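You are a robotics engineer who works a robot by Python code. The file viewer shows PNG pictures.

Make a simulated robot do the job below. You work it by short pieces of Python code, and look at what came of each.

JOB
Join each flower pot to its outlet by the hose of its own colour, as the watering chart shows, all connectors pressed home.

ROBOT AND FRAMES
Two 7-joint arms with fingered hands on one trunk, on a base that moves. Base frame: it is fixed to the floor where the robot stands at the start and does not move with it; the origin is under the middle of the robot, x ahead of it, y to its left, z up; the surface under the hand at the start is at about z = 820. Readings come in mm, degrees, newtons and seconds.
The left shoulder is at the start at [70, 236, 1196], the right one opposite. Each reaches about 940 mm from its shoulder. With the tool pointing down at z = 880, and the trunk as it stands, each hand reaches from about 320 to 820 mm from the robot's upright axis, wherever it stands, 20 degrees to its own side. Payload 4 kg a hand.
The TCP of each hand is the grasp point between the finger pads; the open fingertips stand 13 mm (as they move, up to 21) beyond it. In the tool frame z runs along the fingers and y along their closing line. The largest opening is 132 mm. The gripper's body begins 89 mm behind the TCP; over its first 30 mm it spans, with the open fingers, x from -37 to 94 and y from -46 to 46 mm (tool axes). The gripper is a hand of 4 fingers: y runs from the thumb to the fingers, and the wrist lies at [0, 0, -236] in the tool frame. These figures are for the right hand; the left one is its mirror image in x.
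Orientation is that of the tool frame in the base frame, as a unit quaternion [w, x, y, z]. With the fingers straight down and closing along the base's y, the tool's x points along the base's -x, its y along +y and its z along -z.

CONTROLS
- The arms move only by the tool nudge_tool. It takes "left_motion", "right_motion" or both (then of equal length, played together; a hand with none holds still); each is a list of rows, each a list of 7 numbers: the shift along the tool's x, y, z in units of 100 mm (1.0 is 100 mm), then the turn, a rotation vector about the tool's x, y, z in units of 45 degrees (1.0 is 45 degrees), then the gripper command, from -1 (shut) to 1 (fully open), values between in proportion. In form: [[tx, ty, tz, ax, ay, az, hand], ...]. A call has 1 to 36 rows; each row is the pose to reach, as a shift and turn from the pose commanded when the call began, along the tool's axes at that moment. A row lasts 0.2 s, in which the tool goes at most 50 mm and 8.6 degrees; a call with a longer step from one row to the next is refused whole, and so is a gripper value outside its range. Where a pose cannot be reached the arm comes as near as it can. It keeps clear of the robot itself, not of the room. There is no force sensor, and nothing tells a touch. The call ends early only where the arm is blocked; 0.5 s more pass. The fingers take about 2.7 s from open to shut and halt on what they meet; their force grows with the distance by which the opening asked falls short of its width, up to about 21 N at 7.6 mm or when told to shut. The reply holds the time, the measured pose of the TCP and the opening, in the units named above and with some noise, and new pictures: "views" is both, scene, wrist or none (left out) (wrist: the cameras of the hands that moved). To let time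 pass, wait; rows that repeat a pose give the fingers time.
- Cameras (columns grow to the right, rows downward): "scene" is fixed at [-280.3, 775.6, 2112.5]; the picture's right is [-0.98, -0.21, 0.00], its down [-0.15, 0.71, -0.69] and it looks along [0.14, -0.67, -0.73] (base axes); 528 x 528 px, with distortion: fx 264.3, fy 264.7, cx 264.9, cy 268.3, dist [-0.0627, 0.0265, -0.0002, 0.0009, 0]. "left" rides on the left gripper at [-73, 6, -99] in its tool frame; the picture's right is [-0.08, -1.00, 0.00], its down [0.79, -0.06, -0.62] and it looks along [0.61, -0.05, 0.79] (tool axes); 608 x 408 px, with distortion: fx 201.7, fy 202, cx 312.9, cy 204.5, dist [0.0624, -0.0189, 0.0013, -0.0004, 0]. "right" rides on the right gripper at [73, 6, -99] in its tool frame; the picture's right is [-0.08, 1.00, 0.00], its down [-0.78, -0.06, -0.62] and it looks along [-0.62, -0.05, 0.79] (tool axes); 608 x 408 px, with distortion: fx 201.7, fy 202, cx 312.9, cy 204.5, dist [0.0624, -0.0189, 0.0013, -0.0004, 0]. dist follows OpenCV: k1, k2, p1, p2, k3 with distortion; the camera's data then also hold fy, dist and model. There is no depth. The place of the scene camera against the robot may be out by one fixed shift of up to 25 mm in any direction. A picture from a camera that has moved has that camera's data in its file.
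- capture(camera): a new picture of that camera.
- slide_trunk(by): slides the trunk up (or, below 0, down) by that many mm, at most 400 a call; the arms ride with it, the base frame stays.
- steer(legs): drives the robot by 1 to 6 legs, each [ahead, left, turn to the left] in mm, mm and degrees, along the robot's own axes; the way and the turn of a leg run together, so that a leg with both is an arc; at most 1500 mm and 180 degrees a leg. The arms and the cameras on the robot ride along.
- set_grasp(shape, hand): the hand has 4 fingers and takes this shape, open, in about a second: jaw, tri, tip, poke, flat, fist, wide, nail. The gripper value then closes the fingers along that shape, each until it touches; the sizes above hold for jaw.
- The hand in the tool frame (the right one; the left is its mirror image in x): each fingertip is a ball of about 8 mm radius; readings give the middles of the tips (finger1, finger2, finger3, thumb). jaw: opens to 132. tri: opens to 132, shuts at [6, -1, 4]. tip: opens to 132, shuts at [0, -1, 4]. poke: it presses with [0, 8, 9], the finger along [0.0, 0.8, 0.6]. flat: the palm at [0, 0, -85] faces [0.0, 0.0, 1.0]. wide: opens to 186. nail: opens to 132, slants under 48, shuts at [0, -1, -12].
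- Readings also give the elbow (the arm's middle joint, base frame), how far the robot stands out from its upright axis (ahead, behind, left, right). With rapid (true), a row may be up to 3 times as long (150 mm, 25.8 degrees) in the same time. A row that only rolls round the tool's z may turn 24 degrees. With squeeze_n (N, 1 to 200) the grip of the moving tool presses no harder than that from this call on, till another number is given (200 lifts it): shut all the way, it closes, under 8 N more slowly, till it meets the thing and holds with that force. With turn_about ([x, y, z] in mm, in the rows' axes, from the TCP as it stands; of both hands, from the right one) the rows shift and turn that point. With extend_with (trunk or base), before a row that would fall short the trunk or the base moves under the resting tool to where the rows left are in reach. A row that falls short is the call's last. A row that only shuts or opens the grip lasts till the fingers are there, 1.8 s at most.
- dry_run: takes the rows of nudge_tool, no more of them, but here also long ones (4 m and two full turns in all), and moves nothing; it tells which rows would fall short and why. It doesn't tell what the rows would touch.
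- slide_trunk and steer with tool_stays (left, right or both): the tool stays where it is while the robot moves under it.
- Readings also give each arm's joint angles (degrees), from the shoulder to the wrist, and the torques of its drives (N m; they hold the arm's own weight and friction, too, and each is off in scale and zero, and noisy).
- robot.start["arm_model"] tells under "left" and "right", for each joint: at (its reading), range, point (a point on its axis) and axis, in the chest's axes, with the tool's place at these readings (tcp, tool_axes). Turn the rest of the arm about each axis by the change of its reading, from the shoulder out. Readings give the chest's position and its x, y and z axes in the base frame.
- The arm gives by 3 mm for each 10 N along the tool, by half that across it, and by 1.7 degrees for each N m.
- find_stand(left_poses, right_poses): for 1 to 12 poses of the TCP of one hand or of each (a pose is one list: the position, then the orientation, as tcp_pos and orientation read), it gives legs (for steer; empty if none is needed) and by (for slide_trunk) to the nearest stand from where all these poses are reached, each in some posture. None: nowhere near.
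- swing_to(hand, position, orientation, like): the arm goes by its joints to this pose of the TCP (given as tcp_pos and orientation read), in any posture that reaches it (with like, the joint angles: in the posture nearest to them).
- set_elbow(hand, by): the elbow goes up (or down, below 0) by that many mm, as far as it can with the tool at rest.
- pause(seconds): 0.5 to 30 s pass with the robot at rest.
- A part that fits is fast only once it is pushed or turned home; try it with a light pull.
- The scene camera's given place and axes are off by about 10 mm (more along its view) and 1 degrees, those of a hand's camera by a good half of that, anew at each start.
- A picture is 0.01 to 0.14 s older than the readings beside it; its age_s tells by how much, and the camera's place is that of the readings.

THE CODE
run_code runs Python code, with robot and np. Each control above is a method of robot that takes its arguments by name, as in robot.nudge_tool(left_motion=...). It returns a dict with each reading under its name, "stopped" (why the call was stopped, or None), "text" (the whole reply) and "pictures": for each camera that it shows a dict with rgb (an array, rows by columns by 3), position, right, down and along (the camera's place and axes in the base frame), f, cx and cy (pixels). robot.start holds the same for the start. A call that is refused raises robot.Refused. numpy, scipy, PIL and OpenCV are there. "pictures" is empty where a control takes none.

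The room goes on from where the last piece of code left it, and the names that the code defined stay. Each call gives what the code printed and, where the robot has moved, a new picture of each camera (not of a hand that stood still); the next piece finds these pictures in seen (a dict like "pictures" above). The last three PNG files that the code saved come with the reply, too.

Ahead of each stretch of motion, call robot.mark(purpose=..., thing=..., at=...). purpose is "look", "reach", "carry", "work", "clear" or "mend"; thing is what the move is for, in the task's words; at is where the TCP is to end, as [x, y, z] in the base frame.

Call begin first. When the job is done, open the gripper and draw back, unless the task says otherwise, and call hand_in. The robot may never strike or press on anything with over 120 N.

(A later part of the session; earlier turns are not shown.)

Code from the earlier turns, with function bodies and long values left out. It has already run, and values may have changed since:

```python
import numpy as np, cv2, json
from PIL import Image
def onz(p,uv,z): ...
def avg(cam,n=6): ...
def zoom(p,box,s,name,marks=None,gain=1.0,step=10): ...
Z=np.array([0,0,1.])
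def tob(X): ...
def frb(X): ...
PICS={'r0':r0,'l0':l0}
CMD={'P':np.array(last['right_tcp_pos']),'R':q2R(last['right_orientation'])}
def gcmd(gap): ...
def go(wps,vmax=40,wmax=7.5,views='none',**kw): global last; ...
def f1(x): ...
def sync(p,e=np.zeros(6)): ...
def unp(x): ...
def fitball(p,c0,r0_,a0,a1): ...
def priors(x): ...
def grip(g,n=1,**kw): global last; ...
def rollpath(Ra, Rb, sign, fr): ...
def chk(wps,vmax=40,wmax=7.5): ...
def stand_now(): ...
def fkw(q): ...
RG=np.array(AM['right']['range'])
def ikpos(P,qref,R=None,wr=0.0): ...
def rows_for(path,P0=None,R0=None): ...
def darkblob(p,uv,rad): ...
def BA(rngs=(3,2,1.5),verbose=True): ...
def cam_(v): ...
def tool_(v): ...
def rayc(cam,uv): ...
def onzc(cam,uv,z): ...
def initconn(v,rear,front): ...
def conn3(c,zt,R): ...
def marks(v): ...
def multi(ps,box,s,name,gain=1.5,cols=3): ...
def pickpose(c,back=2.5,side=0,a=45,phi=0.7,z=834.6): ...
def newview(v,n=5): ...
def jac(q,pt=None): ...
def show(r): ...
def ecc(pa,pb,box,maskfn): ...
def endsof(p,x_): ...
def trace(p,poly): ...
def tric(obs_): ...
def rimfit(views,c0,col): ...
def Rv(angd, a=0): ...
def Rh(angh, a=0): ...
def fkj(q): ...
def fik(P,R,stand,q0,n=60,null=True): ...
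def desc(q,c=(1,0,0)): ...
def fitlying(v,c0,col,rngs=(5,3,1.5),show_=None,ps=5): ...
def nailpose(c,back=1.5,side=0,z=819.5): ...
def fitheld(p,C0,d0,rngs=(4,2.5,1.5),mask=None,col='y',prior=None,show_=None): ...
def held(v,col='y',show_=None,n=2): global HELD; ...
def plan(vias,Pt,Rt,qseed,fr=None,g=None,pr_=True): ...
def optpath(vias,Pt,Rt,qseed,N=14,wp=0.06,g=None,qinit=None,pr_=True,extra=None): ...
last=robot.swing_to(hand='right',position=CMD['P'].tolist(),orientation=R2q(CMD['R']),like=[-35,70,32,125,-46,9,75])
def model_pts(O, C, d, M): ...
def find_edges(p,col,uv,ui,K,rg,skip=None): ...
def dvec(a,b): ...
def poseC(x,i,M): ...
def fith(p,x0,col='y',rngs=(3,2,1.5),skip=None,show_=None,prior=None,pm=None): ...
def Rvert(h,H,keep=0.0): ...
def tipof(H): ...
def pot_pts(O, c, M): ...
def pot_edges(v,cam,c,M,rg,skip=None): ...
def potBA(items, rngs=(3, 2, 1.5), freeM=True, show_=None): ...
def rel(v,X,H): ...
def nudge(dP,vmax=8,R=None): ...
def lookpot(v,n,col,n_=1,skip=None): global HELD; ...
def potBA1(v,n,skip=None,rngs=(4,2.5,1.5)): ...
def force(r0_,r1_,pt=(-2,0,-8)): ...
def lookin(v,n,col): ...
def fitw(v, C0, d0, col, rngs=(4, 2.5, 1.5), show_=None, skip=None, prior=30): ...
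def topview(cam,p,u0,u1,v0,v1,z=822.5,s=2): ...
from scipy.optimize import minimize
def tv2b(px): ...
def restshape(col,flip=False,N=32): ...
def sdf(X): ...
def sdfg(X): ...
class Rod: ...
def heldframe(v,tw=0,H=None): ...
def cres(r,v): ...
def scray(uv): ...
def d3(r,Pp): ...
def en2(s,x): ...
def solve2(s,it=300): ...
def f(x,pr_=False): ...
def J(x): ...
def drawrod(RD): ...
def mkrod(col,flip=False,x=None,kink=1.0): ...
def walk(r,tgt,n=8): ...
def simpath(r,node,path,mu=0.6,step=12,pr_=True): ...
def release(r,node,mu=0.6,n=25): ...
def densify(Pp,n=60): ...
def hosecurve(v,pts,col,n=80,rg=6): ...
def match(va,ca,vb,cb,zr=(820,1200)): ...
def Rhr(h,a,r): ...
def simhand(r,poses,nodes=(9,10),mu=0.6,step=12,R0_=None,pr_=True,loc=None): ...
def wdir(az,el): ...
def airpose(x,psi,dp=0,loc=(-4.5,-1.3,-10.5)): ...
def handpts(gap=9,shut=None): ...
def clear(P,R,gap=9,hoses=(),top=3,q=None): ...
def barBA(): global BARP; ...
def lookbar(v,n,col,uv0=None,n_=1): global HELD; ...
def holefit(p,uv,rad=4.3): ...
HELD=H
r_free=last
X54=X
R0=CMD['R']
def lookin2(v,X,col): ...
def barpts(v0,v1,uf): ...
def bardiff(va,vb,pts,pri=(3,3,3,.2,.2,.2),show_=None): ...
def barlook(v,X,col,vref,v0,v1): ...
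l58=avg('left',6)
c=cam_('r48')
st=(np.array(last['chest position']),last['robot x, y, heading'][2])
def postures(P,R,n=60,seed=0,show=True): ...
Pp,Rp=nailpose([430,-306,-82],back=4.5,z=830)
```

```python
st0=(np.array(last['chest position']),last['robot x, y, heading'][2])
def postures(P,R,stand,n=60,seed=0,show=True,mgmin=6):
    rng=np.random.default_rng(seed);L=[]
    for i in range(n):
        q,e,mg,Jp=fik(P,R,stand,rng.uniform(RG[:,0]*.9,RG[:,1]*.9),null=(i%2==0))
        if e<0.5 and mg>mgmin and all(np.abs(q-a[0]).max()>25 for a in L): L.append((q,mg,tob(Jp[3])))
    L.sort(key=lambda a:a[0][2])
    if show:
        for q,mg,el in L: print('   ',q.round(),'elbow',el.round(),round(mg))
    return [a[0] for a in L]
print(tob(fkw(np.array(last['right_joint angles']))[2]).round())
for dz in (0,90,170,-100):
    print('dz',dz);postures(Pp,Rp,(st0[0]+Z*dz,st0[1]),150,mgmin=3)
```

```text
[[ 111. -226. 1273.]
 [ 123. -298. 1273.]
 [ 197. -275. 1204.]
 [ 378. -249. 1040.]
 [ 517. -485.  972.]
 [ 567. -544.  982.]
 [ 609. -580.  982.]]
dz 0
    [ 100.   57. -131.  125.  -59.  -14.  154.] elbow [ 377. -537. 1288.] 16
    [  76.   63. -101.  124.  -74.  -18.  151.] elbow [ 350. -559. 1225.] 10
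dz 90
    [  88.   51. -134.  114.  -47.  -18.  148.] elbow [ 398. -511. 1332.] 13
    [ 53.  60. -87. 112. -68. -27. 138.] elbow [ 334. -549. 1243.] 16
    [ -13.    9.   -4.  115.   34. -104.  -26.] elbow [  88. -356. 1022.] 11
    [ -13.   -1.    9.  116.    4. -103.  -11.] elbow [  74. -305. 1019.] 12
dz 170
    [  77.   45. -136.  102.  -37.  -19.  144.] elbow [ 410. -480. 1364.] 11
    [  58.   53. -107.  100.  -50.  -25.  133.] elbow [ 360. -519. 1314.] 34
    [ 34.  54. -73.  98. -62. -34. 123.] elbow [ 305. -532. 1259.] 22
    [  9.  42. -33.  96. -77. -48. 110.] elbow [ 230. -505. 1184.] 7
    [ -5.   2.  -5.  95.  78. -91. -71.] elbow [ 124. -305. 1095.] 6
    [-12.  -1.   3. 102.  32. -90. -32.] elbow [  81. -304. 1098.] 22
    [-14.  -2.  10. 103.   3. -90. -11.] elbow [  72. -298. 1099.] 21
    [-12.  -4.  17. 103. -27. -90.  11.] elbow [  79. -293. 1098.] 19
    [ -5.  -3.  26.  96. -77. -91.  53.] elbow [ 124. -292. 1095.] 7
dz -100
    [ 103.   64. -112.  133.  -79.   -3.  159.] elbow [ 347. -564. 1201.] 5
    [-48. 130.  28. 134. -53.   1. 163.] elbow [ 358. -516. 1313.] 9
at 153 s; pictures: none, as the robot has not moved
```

```python
gl=[(534.5,149.2),(528,149.8),(520,149.6),(510,148.6),(500,146.6),(490,144.3),(480,143),(470,144.8),(462,149.5),(458.3,156),(461,161.5),(470,163),(480,161.8),(490,159.3),(500,155.8),(510,152.8),(518,151.7),(524,152.3),(527.5,153.6)]
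GH=np.array([tob(onz(l58,uv,822.5))[:2] for uv in gl]);print(GH.round().tolist(),np.linalg.norm(np.diff(GH,axis=0),axis=1).sum())
print([tob(onz(l58,uv,827)).round().tolist() for uv in [(540,148.5),(551,148.5),(533,155),(546,155.3)]])
class Flat:
    def __init__(s,X,k0,Lc,wh):
        s.X=X.copy();s.l=np.linalg.norm(np.diff(X,axis=0),axis=1);s.k0=k0;n=len(X);s.kb=np.full(n-2,Lc**2/25.);s.kb[[0,1,-1,-2]]*=40;s.w=np.r_[0,.5,.5,np.full(n-6,wh/(n-6)),.5,.5,0];s.rad=np.r_[2.5,7.1,7.1,np.full(n-6,2.5),7.1,7.1,2.5]
    def step(s,pins,mu=0.7):
        X0=s.X.copy();n=len(X0);I,Jx=np.triu_indices(n,6)
        def f(x):
            X=x.reshape(-1,2);d=np.diff(X,axis=0);l=np.linalg.norm(d,axis=1);a=np.unwrap(np.arctan2(d[:,1],d[:,0]));k=np.diff(a)-s.k0
            E=.5*(s.kb*k*k).sum()+10*((l-s.l)**2).sum();m=s.kb*k;ga=np.r_[0,m]-np.r_[m,0];gd=ga[:,None]*np.c_[-d[:,1],d[:,0]]/l[:,None]**2+20*((l-s.l)/l)[:,None]*d
            G=np.zeros_like(X);G[1:]+=gd;G[:-1]-=gd;e=X-X0;le=np.sqrt((e*e).sum(1)+.03**2);E+=mu*(s.w*le).sum();G+=mu*(s.w/le)[:,None]*e
            dd=X[I]-X[Jx];ld=np.linalg.norm(dd,axis=1);pe=np.maximum(0,s.rad[I]+s.rad[Jx]-ld);E+=2*(pe**2).sum();g=-4*(pe/ld)[:,None]*dd;np.add.at(G,I,g);np.add.at(G,Jx,-g)
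            for i,p in pins: e=X[i]-p;E+=3*(e*e).sum();G[i]+=6*e
            return E,G.ravel()
        s.X=minimize(f,X0.ravel(),jac=True,method='BFGS',options=dict(gtol=1e-3,maxiter=400)).x.reshape(-1,2)
def u2(a): return np.array([np.cos(np.radians(a)),np.sin(np.radians(a))])
def mkflat(F_,N_,Hs,Lc,wh):
    a=np.array(F_[:2]);b=np.array(N_[:2]);Hh=densify(np.vstack([a-u2(F_[2])*22,Hs,b-u2(N_[2])*22]),17)
    X=np.vstack([a+u2(F_[2])*19.7,a+u2(F_[2])*7,a-u2(F_[2])*7,Hh,b-u2(N_[2])*7,b+u2(N_[2])*7,b+u2(N_[2])*19.7])
    d=np.diff(X,axis=0);k=np.diff(np.unwrap(np.arctan2(d[:,1],d[:,0])));kr=np.r_[0,0,restshape('g',True,16)['k'],0,0];return Flat(X,(k+kr)/2,Lc,wh)
for Lc,wh in ((97,1.4),(119,3),(70,1)):
  for dirn in (98,112):
    fl=mkflat((430,-306,-82),(411,-299,-86),GH[2:-3]+[2,2],Lc,wh);fl.step([]);X0=fl.X.copy()
    for t in np.arange(2,41,2):
        fl.step([(-1,X0[-1]+u2(dirn)*t)])
        if t in (14,28,40): X=fl.X;print(Lc,dirn,t,'F',X[1:3].mean(0).round(),np.degrees(np.arctan2(*(X[0]-X[2])[::-1])).round(),'N',X[-3:-1].mean(0).round(),np.degrees(np.arctan2(*(X[-1]-X[-3])[::-1])).round(),'Ntip',X[-1].round(),'loop',X[11].round())
```

```text
[[421.0, -292.0], [416.0, -278.0], [412.0, -258.0], [408.0, -232.0], [407.0, -203.0], [406.0, -174.0], [403.0, -148.0], [393.0, -127.0], [377.0, -117.0], [360.0, -120.0], [347.0, -138.0], [349.0, -164.0], [359.0, -187.0], [371.0, -206.0], [386.0, -223.0], [399.0, -241.0], [406.0, -258.0], [408.0, -274.0], [407.0, -286.0]] 392.7691656847097
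[[427.0, -299.0, 827.0], [434.0, -325.0, 827.0], [408.0, -298.0, 827.0], [416.0, -330.0, 827.0]]
97 98 14 F [ 429. -304.] -80.0 N [ 409. -286.] -82.0 Ntip [ 412. -305.] loop [ 377. -107.]
97 98 28 F [ 425. -292.] -81.0 N [ 407. -272.] -81.0 Ntip [ 410. -291.] loop [378. -94.]
97 98 40 F [ 422. -281.] -82.0 N [ 405. -260.] -81.0 Ntip [ 408. -279.] loop [378. -82.]
97 112 14 F [ 429. -304.] -80.0 N [ 407. -287.] -85.0 Ntip [ 408. -306.] loop [ 378. -107.]
97 112 28 F [ 425. -292.] -82.0 N [ 402. -274.] -86.0 Ntip [ 403. -293.] loop [382. -93.]
97 112 40 F [ 422. -282.] -84.0 N [ 398. -262.] -89.0 Ntip [ 399. -282.] loop [385. -81.]
119 98 14 F [ 429. -304.] -80.0 N [ 409. -286.] -83.0 Ntip [ 412. -305.] loop [ 376. -108.]
119 98 28 F [ 425. -293.] -81.0 N [ 407. -272.] -81.0 Ntip [ 410. -291.] loop [376. -95.]
119 98 40 F [ 421. -282.] -82.0 N [ 405. -260.] -80.0 Ntip [ 408. -280.] loop [375. -83.]
119 112 14 F [ 429. -304.] -80.0 N [ 407. -287.] -86.0 Ntip [ 409. -306.] loop [ 376. -108.]
119 112 28 F [ 425. -293.] -81.0 N [ 402. -274.] -86.0 Ntip [ 403. -293.] loop [378. -94.]
119 112 40 F [ 421. -282.] -83.0 N [ 398. -263.] -88.0 Ntip [ 399. -282.] loop [380. -82.]
70 98 14 F [ 430. -306.] -81.0 N [ 409. -286.] -83.0 Ntip [ 411. -305.] loop [ 377. -108.]
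70 98 28 F [ 429. -302.] -80.0 N [ 406. -272.] -79.0 Ntip [ 409. -291.] loop [ 384. -101.]
70 98 40 F [ 426. -293.] -80.0 N [ 403. -260.] -76.0 Ntip [ 408. -279.] loop [387. -91.]
70 112 14 F [ 430. -306.] -81.0 N [ 407. -286.] -87.0 Ntip [ 408. -306.] loop [ 378. -108.]
70 112 28 F [ 429. -301.] -80.0 N [ 402. -273.] -88.0 Ntip [ 403. -293.] loop [ 387. -100.]
70 112 40 F [ 426. -292.] -82.0 N [ 397. -262.] -88.0 Ntip [ 398. -282.] loop [393. -89.]
at 153 s; pictures: none, as the robot has not moved
```

```python
s58=avg('scene',6);zoom(s58,(110,205,190,275),12,'a.png',gain=1.5,step=5)
zoom(PICS['r58'],(0,0,608,408),2,'b.png',gain=1.6,step=20)
```

```text
at 153 s; pictures: a.png, b.png
```

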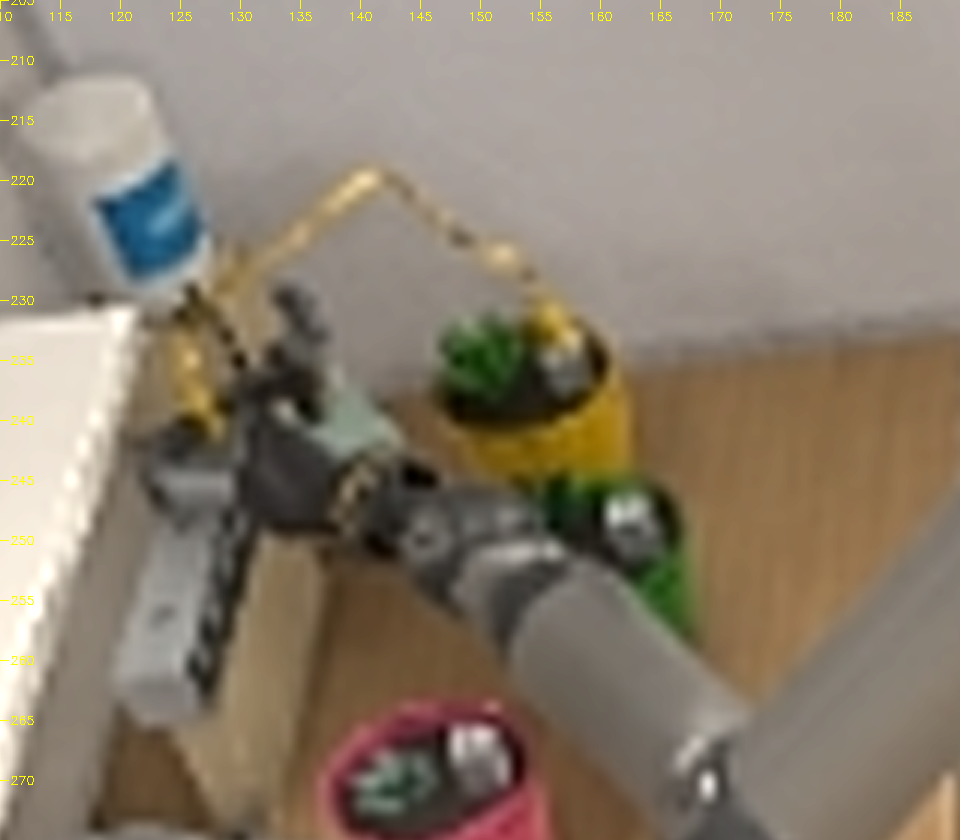

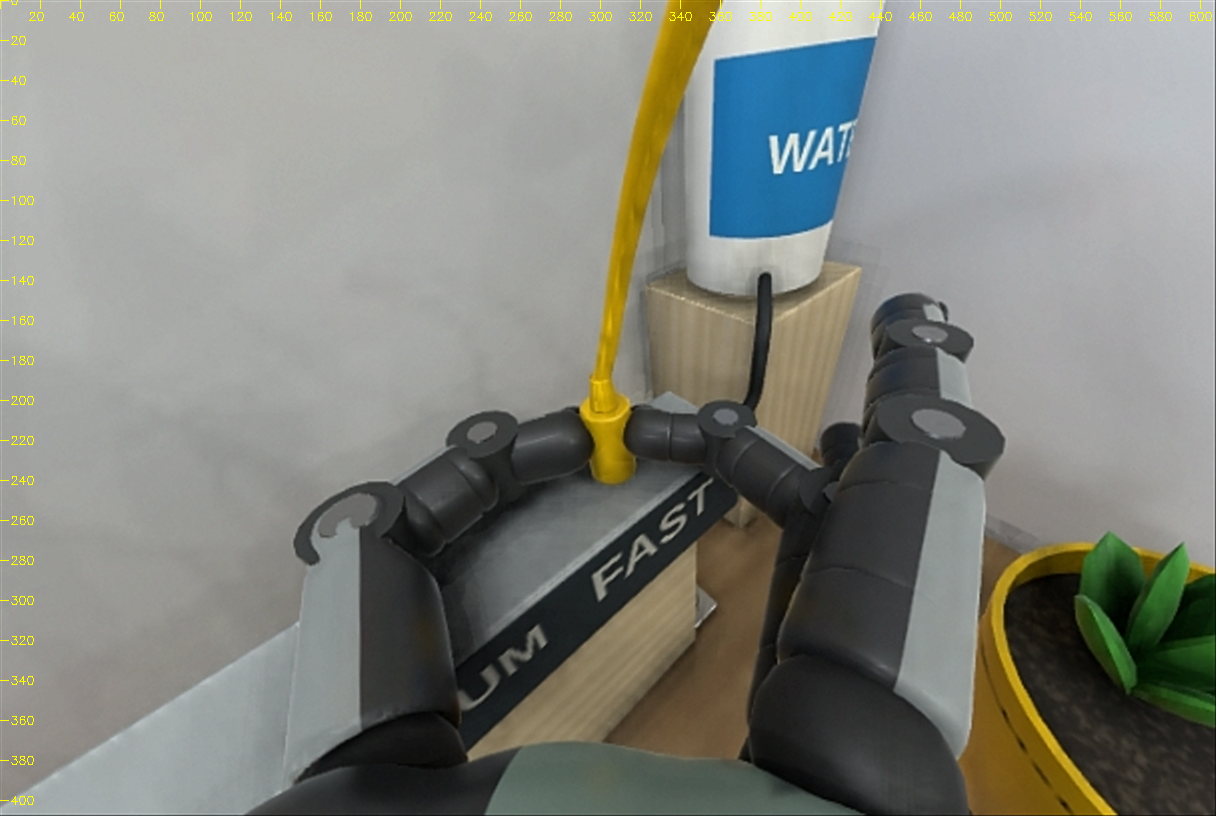

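```python
P0=CMD['P']-Z*9.5;R0=CMD['R']
robot.mark(purpose='clear',thing='yellow connector in the outlet FAST',at=frb((655,-590,1025)).round().tolist())
go([(P0,R0,-1)],vmax=5);force(r_free,last)
go([(P0+Z*4,R0,gcmd(14))],vmax=5);grip(gcmd(30))
w=[(P0+Z*8-R0[:,2]*25,R0,gcmd(30)),(frb((695,-645,1005)),Rh(-43,4),gcmd(30)),(frb((655,-590,1025)),Rh(-46,10),gcmd(28))]
for P,R,g in w: print(clear(P,R,30))
go(w,vmax=24,wmax=5)
p=newview('r59',2);zoom(p,(0,0,608,408),2,'a.png',gain=1.5,step=20)
```

```text
stop None t 153.9 tcp [ 747.3 -697.2  978.7] gap 8.0 q [47.6, -5.3, 87.0, 76.6, -23.3, -10.6, 42.4] tau [14.5, 5.19, -5.69, 2.73, -0.88, -0.26, -0.14] elb [ 376. -251. 1038.] chest z 1271.9
  err [-0.61  3.23  4.26] [-0.14 -0.43  0.27]
force on hand [ 1.  -2.2  5.1]
stop None t 154.6 tcp [ 748.2 -697.   977.3] gap 10.7 q [47.7, -5.5, 87.0, 77.0, -22.9, -11.1, 42.4] tau [17.26, 6.66, -7.61, 4.65, -1.52, 0.33, -0.19] elb [ 376. -251. 1038.] chest z 1271.3
  err [ 0.32  3.37 -1.14] [ 0.21 -0.17 -0.06]
stop None t 155.9 tcp [ 749.6 -696.7  975.5] gap 30.8 q [47.7, -5.4, 87.0, 76.8, -22.9, -11.0, 42.4] tau [17.65, 6.74, -7.8, 5.4, -1.71, 0.58, -0.1] elb [ 376. -251. 1038.] chest z 1271.4
[[22.7, 99.6, -10.0], [0.1, 22.9, -10.8], [-23.9, 100.2, -10.6], [0.3, -25.0, -12.6]]
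[('gplant', 10, [-20, 24, -145]), ('bar', 11, [0, -58, -45]), ('yplant', 25, [-23, 103, -12])]
[('gplant', 31, [-23, 46, -80]), ('bar', 39, [0, -46, -20]), ('gpot', 56, [-42, 0, -140])]
[('gplant', 44, [-23, 79, -41]), ('pplant', 68, [-20, -24, -105]), ('psock', 70, [-42, 0, -140])]
stop None t 159.4 tcp [ 654.2 -584.9 1022.2] gap 27.9 q [9.8, -4.7, 27.2, 112.4, 35.5, -30.4, 66.4] tau [11.82, 6.12, -1.3, 7.37, -1.08, 0.91, -0.05] elb [ 203. -268.  934.] chest z 1270.9
  err [-0.76  5.11 -2.8 ] [ 0.16 -0.11  0.49]
at 159 s; pictures: scene, right, a.png
```

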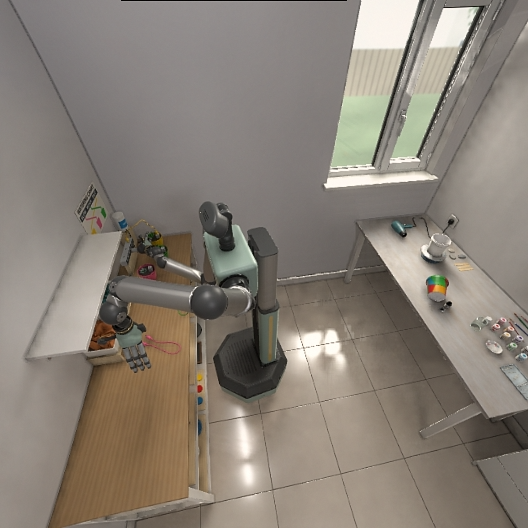

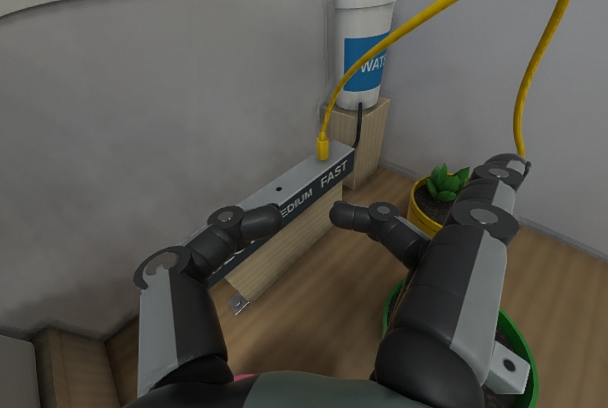

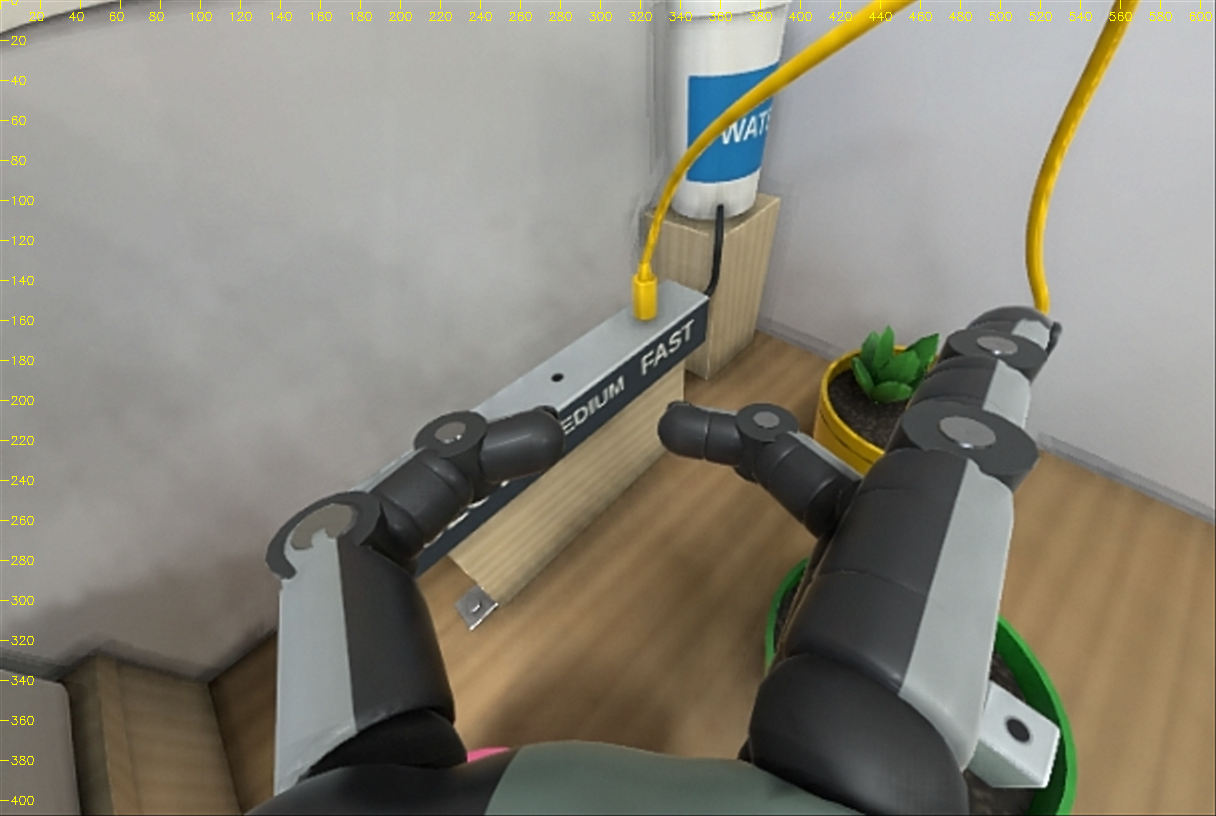

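```python
st0=(np.array(last['chest position']),last['robot x, y, heading'][2]);HN=np.array([-4.5,-1,-7.8,183,0.5])
def ins(X,h,ex=2,dz=0): R=Rvert(h,HN+[0,0,0,-ex,0]);return np.array(X)+Z*dz-R@tipof(HN),R
T={'gpick':nailpose([435,-325,-80],back=4.5,z=818),'gpot':ins(frb((510,-626.5,915)),-15),'g2':nailpose([450,-430,130],back=4.5,z=818),'med':ins(BARP['med'],-30,dz=-9),'ppick':nailpose([581,38,-27],back=4.5,z=818),'ppot':ins(frb((578,-451.7,915)),-10),'p2':nailpose([510,-230,100],back=4.5,z=818),'slow':ins(BARP['slow'],-52,dz=-9)}
for dz in (120,):
    for k,(P,R) in T.items(): print(k,dz);postures(P,R,(st0[0]+Z*dz,st0[1]),70,mgmin=8)
```

```text
gpick 120
    [  63.   58. -107.  106.  -54.  -23.  132.] elbow [ 349. -540. 1290.] 30
    [ 43.  59. -80. 104. -64. -29. 126.] elbow [ 312. -550. 1246.] 20
    [-12.   2.   5. 108.  27. -97. -31.] elbow [  82. -320. 1045.] 18
    [-12.  -3.  14. 109.  -1. -96. -13.] elbow [  77. -292. 1045.] 19
gpot 120
    [-34.  47. -15.  81.  57.   8. 154.] elbow [  56. -560. 1172.] 18
    [-34.  22.  21.  87.  17.  22. 127.] elbow [  -4. -460. 1110.] 32
    [-26.   9.  39.  87.  -9.  23. 110.] elbow [   8. -393. 1075.] 32
    [-14.  -1.  61.  85. -36.  18.  92.] elbow [  60. -332. 1050.] 22
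    [ 14.  -4. 102.  76. -74.  -7.  68.] elbow [ 199. -292. 1051.] 10
g2 120
    [  84.   65. -136.  100.  -39.  -11.  -89.] elbow [ 335. -569. 1351.] 11
    [  36.   70.  -73.   98.  -58.  -20. -101.] elbow [ 269. -592. 1279.] 26
    [   5.   59.  -25.   95.  -74.  -33. -112.] elbow [ 215. -575. 1203.] 10
    [ -6.   4.  19. 100.  41. -98.  90.] elbow [ 123. -330. 1044.] 17
    [ -4.  -4.  35. 102.  -6. -97. 122.] elbow [ 122. -292. 1043.] 18
    [ 72. -13. 119.  98.  59. -21. -23.] elbow [ 431. -189. 1273.] 10
med 120
    [  56.   52. -129.   56.   51.  -59. -160.] elbow [ 345. -520. 1244.] 12
    [  8.  19.  14.  63.  22.   7. 111.] elbow [ 217. -402. 1073.] 42
    [17.  4. 46. 65. -6. 11. 80.] elbow [ 247. -321. 1067.] 27
    [ 29.  -3.  73.  63. -27.   5.  56.] elbow [ 297. -279. 1091.] 20
    [ 47.  -2. 111.  57. -49. -13.  26.] elbow [ 369. -271. 1148.] 21
ppick 120
    [ 64. -12. -95.  24. -67. -11.  72.] elbow [ 397. -144. 1244.] 11
    [ 57. -10. -63.  24. -67. -40.  54.] elbow [ 393. -163. 1219.] 13
    [ 46.  -8. -37.  34. -59. -66.  36.] elbow [ 369. -183. 1174.] 15
    [ 30. -14. -23.  53.  -2. -85. -25.] elbow [ 293. -171. 1116.] 9
ppot 120
    [-25.  17.   3.  94.  24.  14. 114.] elbow [  28. -418. 1078.] 40
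    [-21.  -2.  26.  95.  -5.  16.  97.] elbow [  28. -317. 1056.] 21
p2 120
    [  77.   38. -122.   92.  -50.  -11.  -37.] elbow [ 430. -437. 1312.] 25
    [ 58.  43. -90.  89. -66. -23. -48.] elbow [ 388. -465. 1243.] 18
    [  6.   7. -17.  91.  60. -99. 136.] elbow [ 192. -316. 1050.] 16
    [   2.   -3.    9.   95.  -28.  -97. -161.] elbow [ 159. -276. 1045.] 11
    [   6.   -6.   18.   91.  -58.  -99. -140.] elbow [ 180. -258. 1050.] 16
slow 120
    [  67.   27. -130.   47.  -62.  -75.  -66.] elbow [ 427. -384. 1249.] 17
    [  66.   36. -120.   56.  -40.  -85.  -91.] elbow [ 413. -431. 1255.] 27
    [ 24.   5.   7.  50.  54.   9. 104.] elbow [ 292. -302. 1087.] 28
    [27. -8. 40. 59. 27. 24. 76.] elbow [ 293. -237. 1094.] 15
    [ 53. -14. 112.  55. -41.  19.  14.] elbow [ 376. -196. 1176.] 9
at 159 s; pictures: none, as the robot has not moved
```

```python
Pp,Rp=nailpose([433,-322,-80],back=0,z=858)
robot.mark(purpose='reach',thing='green hose connector',at=Pp.round().tolist())
z0=last['chest position'][2];last=robot.slide_trunk(by=120);show(last)
p=robot.capture(camera='right')['pictures']['right'];sync(p);print(tob(CMD['P']))
st=(np.array(last['chest position']),last['robot x, y, heading'][2])
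vias=[(590,-530,1120),(520,-460,1070),(465,-395,1000),(440,-345,925)]
w,Q=optpath(vias,Pp,Rp,[-12,-1,10,112,10,-100,-20],N=14,wp=0.05,g=gcmd(26))
print([clear(P,R,26,q=q)[0][:2] for (P,R,g),q in zip(w,Q)]);r=chk(w,40,7)
```

```text
stop None t 161.4 tcp [ 654.5 -586.  1141.7] gap 27.9 q [9.7, -4.2, 26.8, 112.5, 35.9, -30.8, 66.5] tau [11.83, 5.07, -1.34, 8.11, -0.93, 0.86, -0.14] elb [ 201. -272. 1051.] chest z 1389.9
[ 654.49 -585.08 1142.86]
[  6.  -2.  25. 119.  38. -46.  58.] tcp [ 633. -567. 1134.] z az -40 el -19 pin az 160 el -70 elbow [ 186. -287. 1048.] j5 [ 425. -362. 1179.] j6 [ 462. -424. 1210.] y [-0.6 -0.8  0.1]
[  4.   1.  24. 125.  40. -61.  50.] tcp [ 611. -547. 1125.] z az -34 el -27 pin az 173 el -60 elbow [ 173. -306. 1045.] j5 [ 404. -368. 1195.] j6 [ 437. -428. 1233.] y [-0.5 -0.9  0.2]
[  1.   4.  24. 129.  42. -74.  41.] tcp [ 589. -527. 1114.] z az -29 el -35 pin az -178 el -51 elbow [ 164. -326. 1045.] j5 [ 389. -374. 1208.] j6 [ 419. -433. 1250.] y [-0.3 -0.9  0.3]
[ -0.   7.  23. 130.  44. -85.  34.] tcp [ 570. -505. 1096.] z az -23 el -43 pin az -170 el -42 elbow [ 157. -343. 1046.] j5 [ 382. -379. 1213.] j6 [ 411. -437. 1257.] y [-0.1 -0.9  0.3]
[ -2.   9.  22. 131.  45. -94.  26.] tcp [ 552. -483. 1076.] z az -18 el -50 pin az -162 el -34 elbow [ 150. -357. 1048.] j5 [ 378. -380. 1212.] j6 [ 408. -436. 1258.] y [ 0.1 -0.9  0.3]
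[ -4.   9.  20. 131.  45. -99.  19.] tcp [ 535. -460. 1054.] z az -13 el -56 pin az -153 el -27 elbow [ 139. -363. 1048.] j5 [ 373. -375. 1205.] j6 [ 406. -430. 1250.] y [ 0.3 -0.9  0.3]
[  -7.    9.   18.  131.   45. -101.   12.] tcp [ 517. -437. 1028.] z az -9 el -61 pin az -145 el -22 elbow [ 123. -362. 1047.] j5 [ 366. -364. 1191.] j6 [ 403. -418. 1234.] y [ 0.4 -0.8  0.3]
[ -10.    8.   15.  131.   44. -102.    6.] tcp [ 499. -413. 1002.] z az -6 el -65 pin az -136 el -17 elbow [ 104. -358. 1047.] j5 [ 355. -351. 1175.] j6 [ 398. -402. 1216.] y [ 0.6 -0.7  0.3]
[ -13.    7.   12.  131.   43. -101.   -0.] tcp [ 479. -390.  977.] z az -3 el -69 pin az -127 el -12 elbow [  85. -352. 1048.] j5 [ 343. -337. 1159.] j6 [ 393. -385. 1197.] y [ 0.7 -0.6  0.3]
[ -15.    6.   10.  130.   40. -101.   -6.] tcp [ 460. -369.  953.] z az 1 el -72 pin az -118 el -9 elbow [  69. -347. 1049.] j5 [ 333. -325. 1144.] j6 [ 388. -369. 1178.] y [ 0.8 -0.5  0.3]
[ -17.    5.    8.  129.   38. -101.  -12.] tcp [ 445. -351.  929.] z az 4 el -76 pin az -109 el -5 elbow [  59. -343. 1050.] j5 [ 328. -314. 1129.] j6 [ 389. -355. 1158.] y [ 0.9 -0.3  0.2]
[ -16.    5.    6.  125.   34. -101.  -18.] tcp [ 438. -339.  904.] z az 6 el -80 pin az -99 el -3 elbow [  60. -341. 1050.] j5 [ 333. -307. 1111.] j6 [ 398. -343. 1137.] y [ 1.  -0.2  0.2]
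[ -15.    5.    4.  120.   31. -102.  -23.] tcp [ 436. -329.  879.] z az 6 el -85 pin az -90 el -1 elbow [  69. -341. 1048.] j5 [ 344. -302. 1092.] j6 [ 414. -332. 1115.] y [1.  0.  0.1]
[ -12.    6.    3.  114.   28. -104.  -29.] tcp [ 433. -322.  857.] z az -167 el -90 pin az -80 el 0 elbow [  84. -342. 1046.] j5 [ 361. -298. 1075.] j6 [ 434. -322. 1093.] err 0.0
[('shelf', 41), ('shelf', 53), ('shelf', 55), ('shelf', 50), ('shelf', 52), ('shelf', 66), ('shelf', 89), ('psock', 106), ('pplant', 83), ('psock', 65), ('ppot', 53), ('ppot', 43), ('ppot', 57)]
23 rows: every row is in reach
at 161 s; pictures: scene, right, left
```

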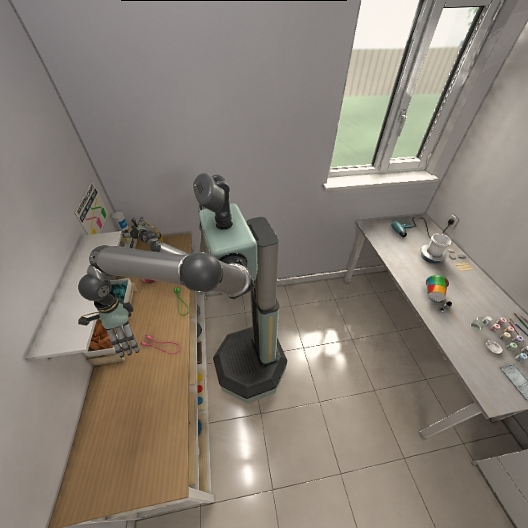

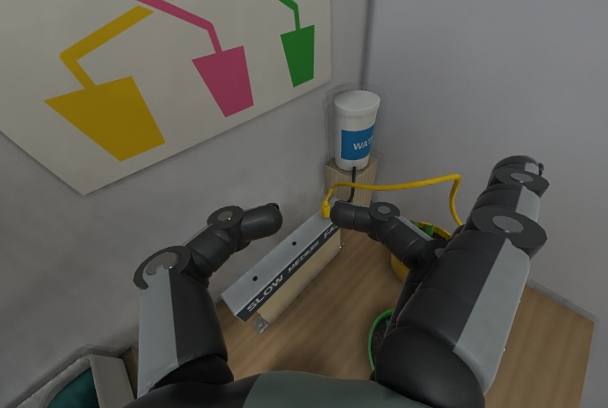

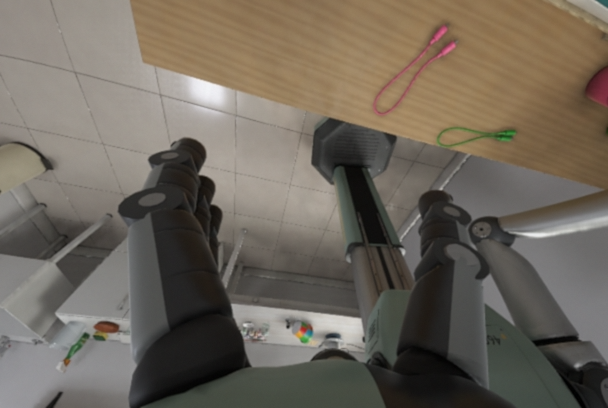

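```python
go(w,vmax=40,wmax=7)
p=newview('r60',3);zoom(p,(230,90,390,260),6,'a.png',gain=1.3)
```

```text
stop None t 166.5 tcp [ 436.6 -321.7  858.3] gap 26.8 q [-12.1, -0.4, 11.0, 115.0, 8.3, -103.1, -18.7] tau [5.14, 2.46, 1.08, 8.05, -0.36, -0.19, -0.03] elb [  81. -310. 1044.] chest z 1391.8
  err [ 2.16 -0.    0.3 ] [ 0.02  0.16 -0.22]
at 166 s; pictures: scene, right, a.png
```

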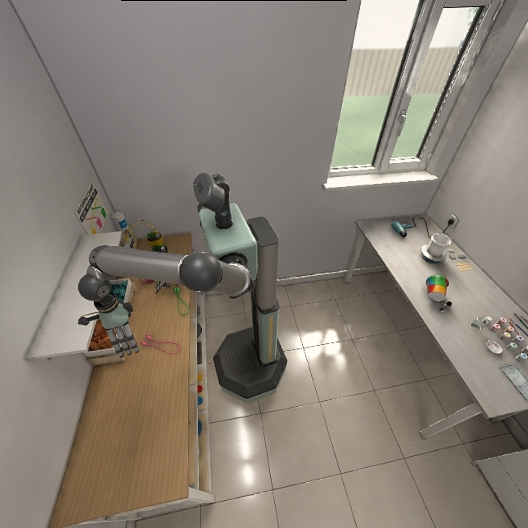

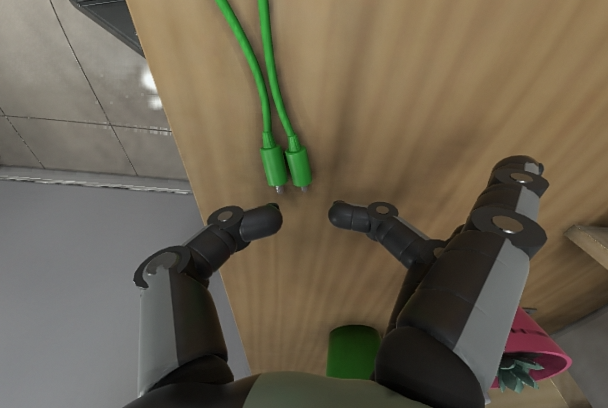

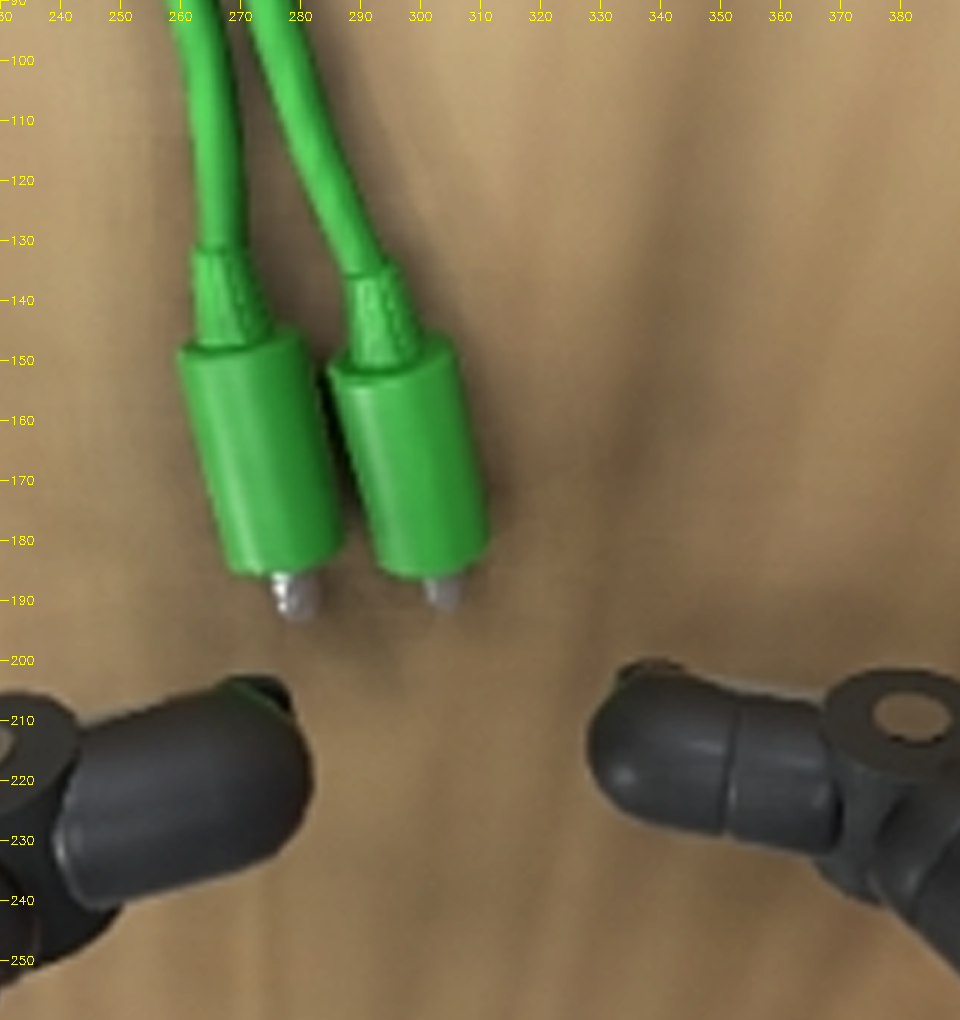

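```python
cF=initconn('r60',(295.5,148),(302.5,181));cN=initconn('r60',(270.5,146),(278,181));print(cF,cN)
xF=fitw('r60',[cF[0],cF[1],828],(cF[2],5),'g',rngs=(3,2,1.5),show_='a.png');xN=fitw('r60',[cN[0],cN[1],828],(cN[2],8),'g',rngs=(3,2,1.5),show_='b.png')
print(fitlying('r60',cF,'g'),fitlying('r60',cN,'g'))
Image.fromarray(topview(cam_('r60'),PICS['r60'],330,520,-380,-100,z=824,s=4)).save('c.png')
```

```text
[ 430.3  -308.92  -76.14    0.  ] [ 412.58 -310.07  -80.45    0.  ]
free [ 430.06 -308.44  829.17  -75.24   -1.88] sd [0.04 0.28 0.49 0.25 0.62] [28 13  8  9  6  9] rms 0.61
free [ 412.63 -309.27  829.91  -77.63    8.44] sd [0.09 0.26 0.44 0.26 0.61] [28 13  7  9  6  9] rms 0.62
(array([ 430.04, -309.29,  -75.15,    1.38,   -0.07]), 27, 0.1) (array([ 412.5 , -309.61,  -77.89,    9.41,   -0.06]), 25, 0.12)
at 166 s; pictures: a.png, b.png, c.png
```

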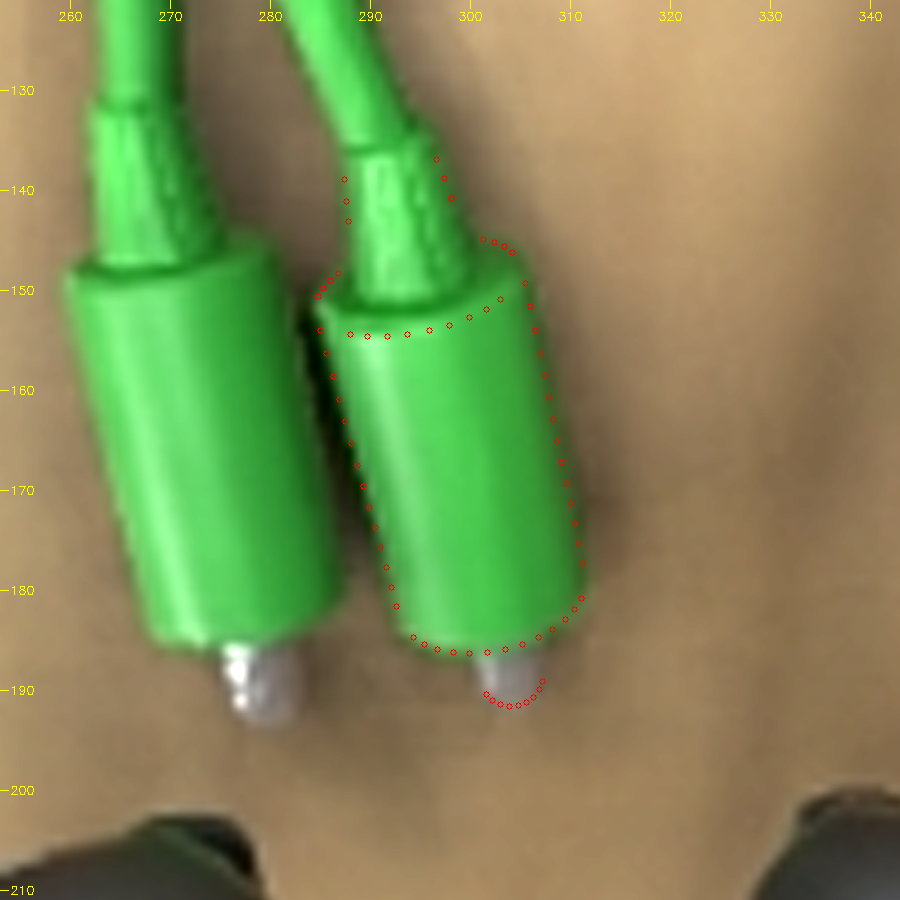

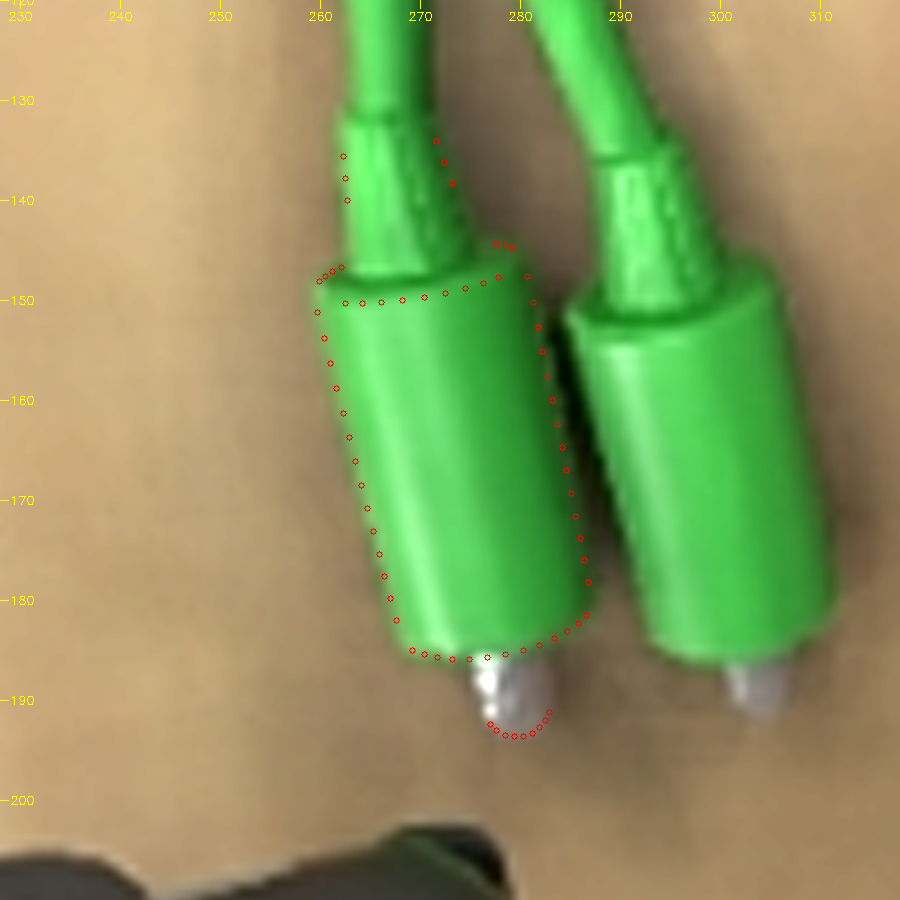

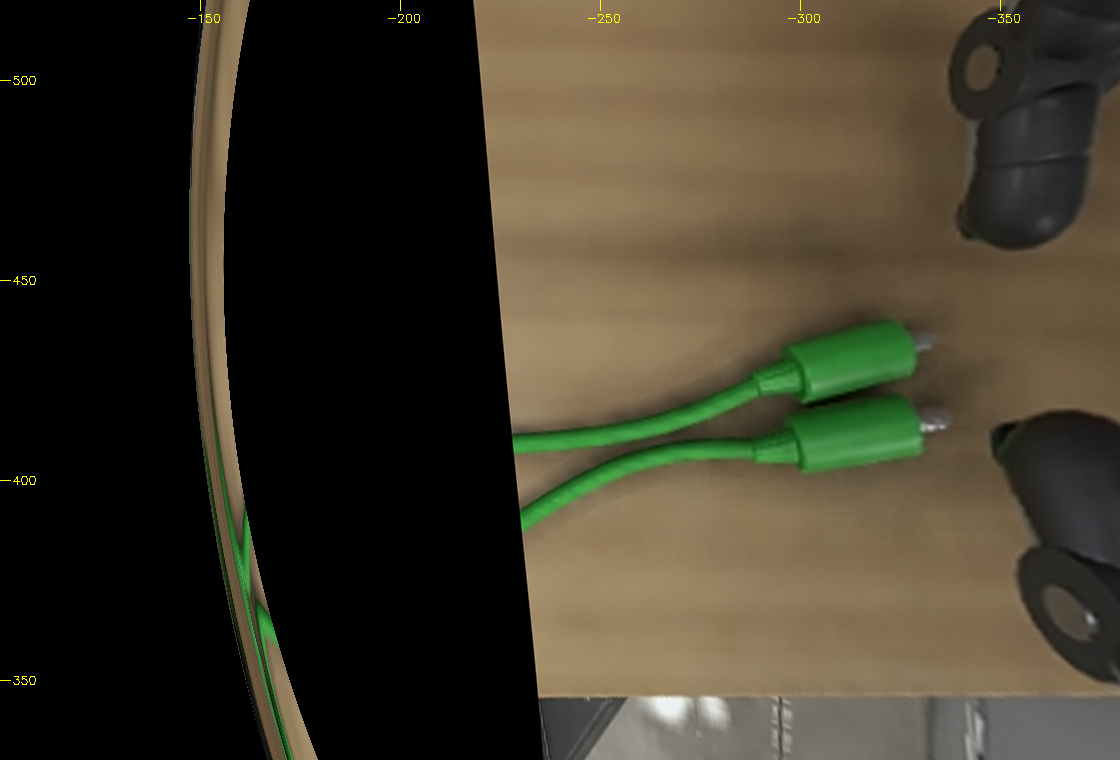

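```python
Hs=np.array([(417,-269),(411.5,-250),(409.5,-228),(408,-203),(407,-174),(403,-148),(393,-127),(377,-117),(360,-120),(348,-138),(350,-164),(360,-187),(372,-207),(389,-230),(402,-250),(407.5,-270)],float)
for Lc,wh in ((97,1.4),(119,3)):
  for dirn in (-35,-10,10):
    fl=mkflat((430,-309,-75.2),(412.5,-309.5,-77.7),Hs,Lc,wh);fl.step([]);X0=fl.X.copy()
    for t in (2,4,6): fl.step([(-1,X0[-1]+u2(104)*t)])
    X0=fl.X.copy()
    def rep(t): X=fl.X;print(Lc,dirn,t,'F',X[1:3].mean(0).round(),np.degrees(np.arctan2(*(X[0]-X[2])[::-1])).round(),'N',X[-3:-1].mean(0).round(),np.degrees(np.arctan2(*(X[-1]-X[-3])[::-1])).round(),'Ntip',X[-1].round(),'loop',X[11].round())
    for t in np.arange(3,61,3):
        fl.step([(0,X0[0]+u2(dirn)*t)])
        if t in (45,60): rep(t)
    fl.step([]);fl.step([]);rep('free')
```

```text
97 -35 45 F [ 464. -335.] -68.0 N [ 415. -329.] -79.0 Ntip [ 418. -348.] loop [ 391. -140.]
97 -35 60 F [ 476. -344.] -67.0 N [ 415. -340.] -83.0 Ntip [ 418. -360.] loop [ 402. -149.]
97 -35 free F [ 475. -344.] -68.0 N [ 416. -340.] -83.0 Ntip [ 418. -360.] loop [ 402. -149.]
97 -10 45 F [ 469. -318.] -62.0 N [ 414. -317.] -77.0 Ntip [ 418. -336.] loop [ 383. -129.]
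97 -10 60 F [ 483. -321.] -59.0 N [ 415. -325.] -80.0 Ntip [ 418. -344.] loop [ 390. -135.]
97 -10 free F [ 483. -321.] -61.0 N [ 415. -325.] -80.0 Ntip [ 418. -345.] loop [ 390. -134.]
97 10 45 F [ 468. -303.] -58.0 N [ 412. -306.] -77.0 Ntip [ 416. -325.] loop [ 373. -118.]
97 10 60 F [ 482. -301.] -55.0 N [ 413. -310.] -77.0 Ntip [ 417. -329.] loop [ 377. -121.]
97 10 free F [ 481. -301.] -57.0 N [ 413. -310.] -77.0 Ntip [ 417. -329.] loop [ 377. -121.]
119 -35 45 F [ 463. -335.] -67.0 N [ 415. -330.] -78.0 Ntip [ 419. -349.] loop [ 388. -141.]
119 -35 60 F [ 475. -344.] -66.0 N [ 415. -341.] -82.0 Ntip [ 418. -361.] loop [ 396. -151.]
119 -35 free F [ 475. -343.] -67.0 N [ 415. -342.] -82.0 Ntip [ 418. -361.] loop [ 396. -150.]
119 -10 45 F [ 469. -318.] -62.0 N [ 414. -317.] -77.0 Ntip [ 419. -336.] loop [ 380. -129.]
119 -10 60 F [ 483. -321.] -59.0 N [ 415. -326.] -79.0 Ntip [ 419. -345.] loop [ 386. -136.]
119 -10 free F [ 482. -321.] -60.0 N [ 415. -326.] -79.0 Ntip [ 419. -346.] loop [ 386. -136.]
119 10 45 F [ 468. -303.] -58.0 N [ 412. -306.] -77.0 Ntip [ 417. -325.] loop [ 371. -119.]
119 10 60 F [ 482. -301.] -54.0 N [ 413. -310.] -77.0 Ntip [ 418. -329.] loop [ 375. -122.]
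119 10 free F [ 480. -301.] -57.0 N [ 413. -310.] -77.0 Ntip [ 418. -329.] loop [ 374. -121.]
at 166 s; pictures: none, as the robot has not moved
```

```python
cF=np.array([430.05,-309.,-75.2]);P,R=tool_('r60');off=CMD['P']-P;print(tob(off))
P1,R1=nailpose([cF[0],cF[1],-76],back=-32,z=819.5)
robot.mark(purpose='mend',thing='green hose connector lying against the other one',at=P1.round().tolist())
go([(P1+off+Z*14,R1,gcmd(15)),(P1+off,R1,gcmd(13))],vmax=12,wmax=3)
p=newview('r61',2);zoom(p,(240,130,370,250),8,'a.png',gain=1.3)
xF=fitlying('r61',[430,-309,-75,1],'g')[0];print(xF,last['right_fingertips'],tob(tool_('r61')[0]))
P,R=tool_('r61');print('F in tool',(frb([xF[0],xF[1],827.3])-P)@R)
```

```text
[-2.49 -1.93 -0.87]
stop None t 168.4 tcp [ 438.4 -341.7  816.5] gap 12.3 q [-11.7, -2.5, 15.6, 108.3, 6.5, -96.3, -25.8] tau [6.27, 3.61, 0.55, 7.52, -0.35, -0.04, -0.12] elb [  78. -299. 1046.] chest z 1391.7
  err [ 1.61 -0.05 -2.13] [-0.09 -0.07 -0.37]
code16:17: RuntimeWarning: invalid value encountered in arccos
  w=C-O;wp=w-d*(w@d);D=np.linalg.norm(wp);e1=-wp/D;e2=np.cross(d,e1);a0=np.arccos(R/D)
[ 429.94 -308.47  -75.86   -0.12   -0.28] [[23.3, 103.3, -12.3], [0.2, 13.8, -11.2], [-23.1, 103.7, -12.7], [0.3, -15.6, -12.5]] [ 437.87 -339.42  816.76]
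F in tool [ 31.94  -0.37 -10.56]
at 168 s; pictures: scene, right, a.png
```

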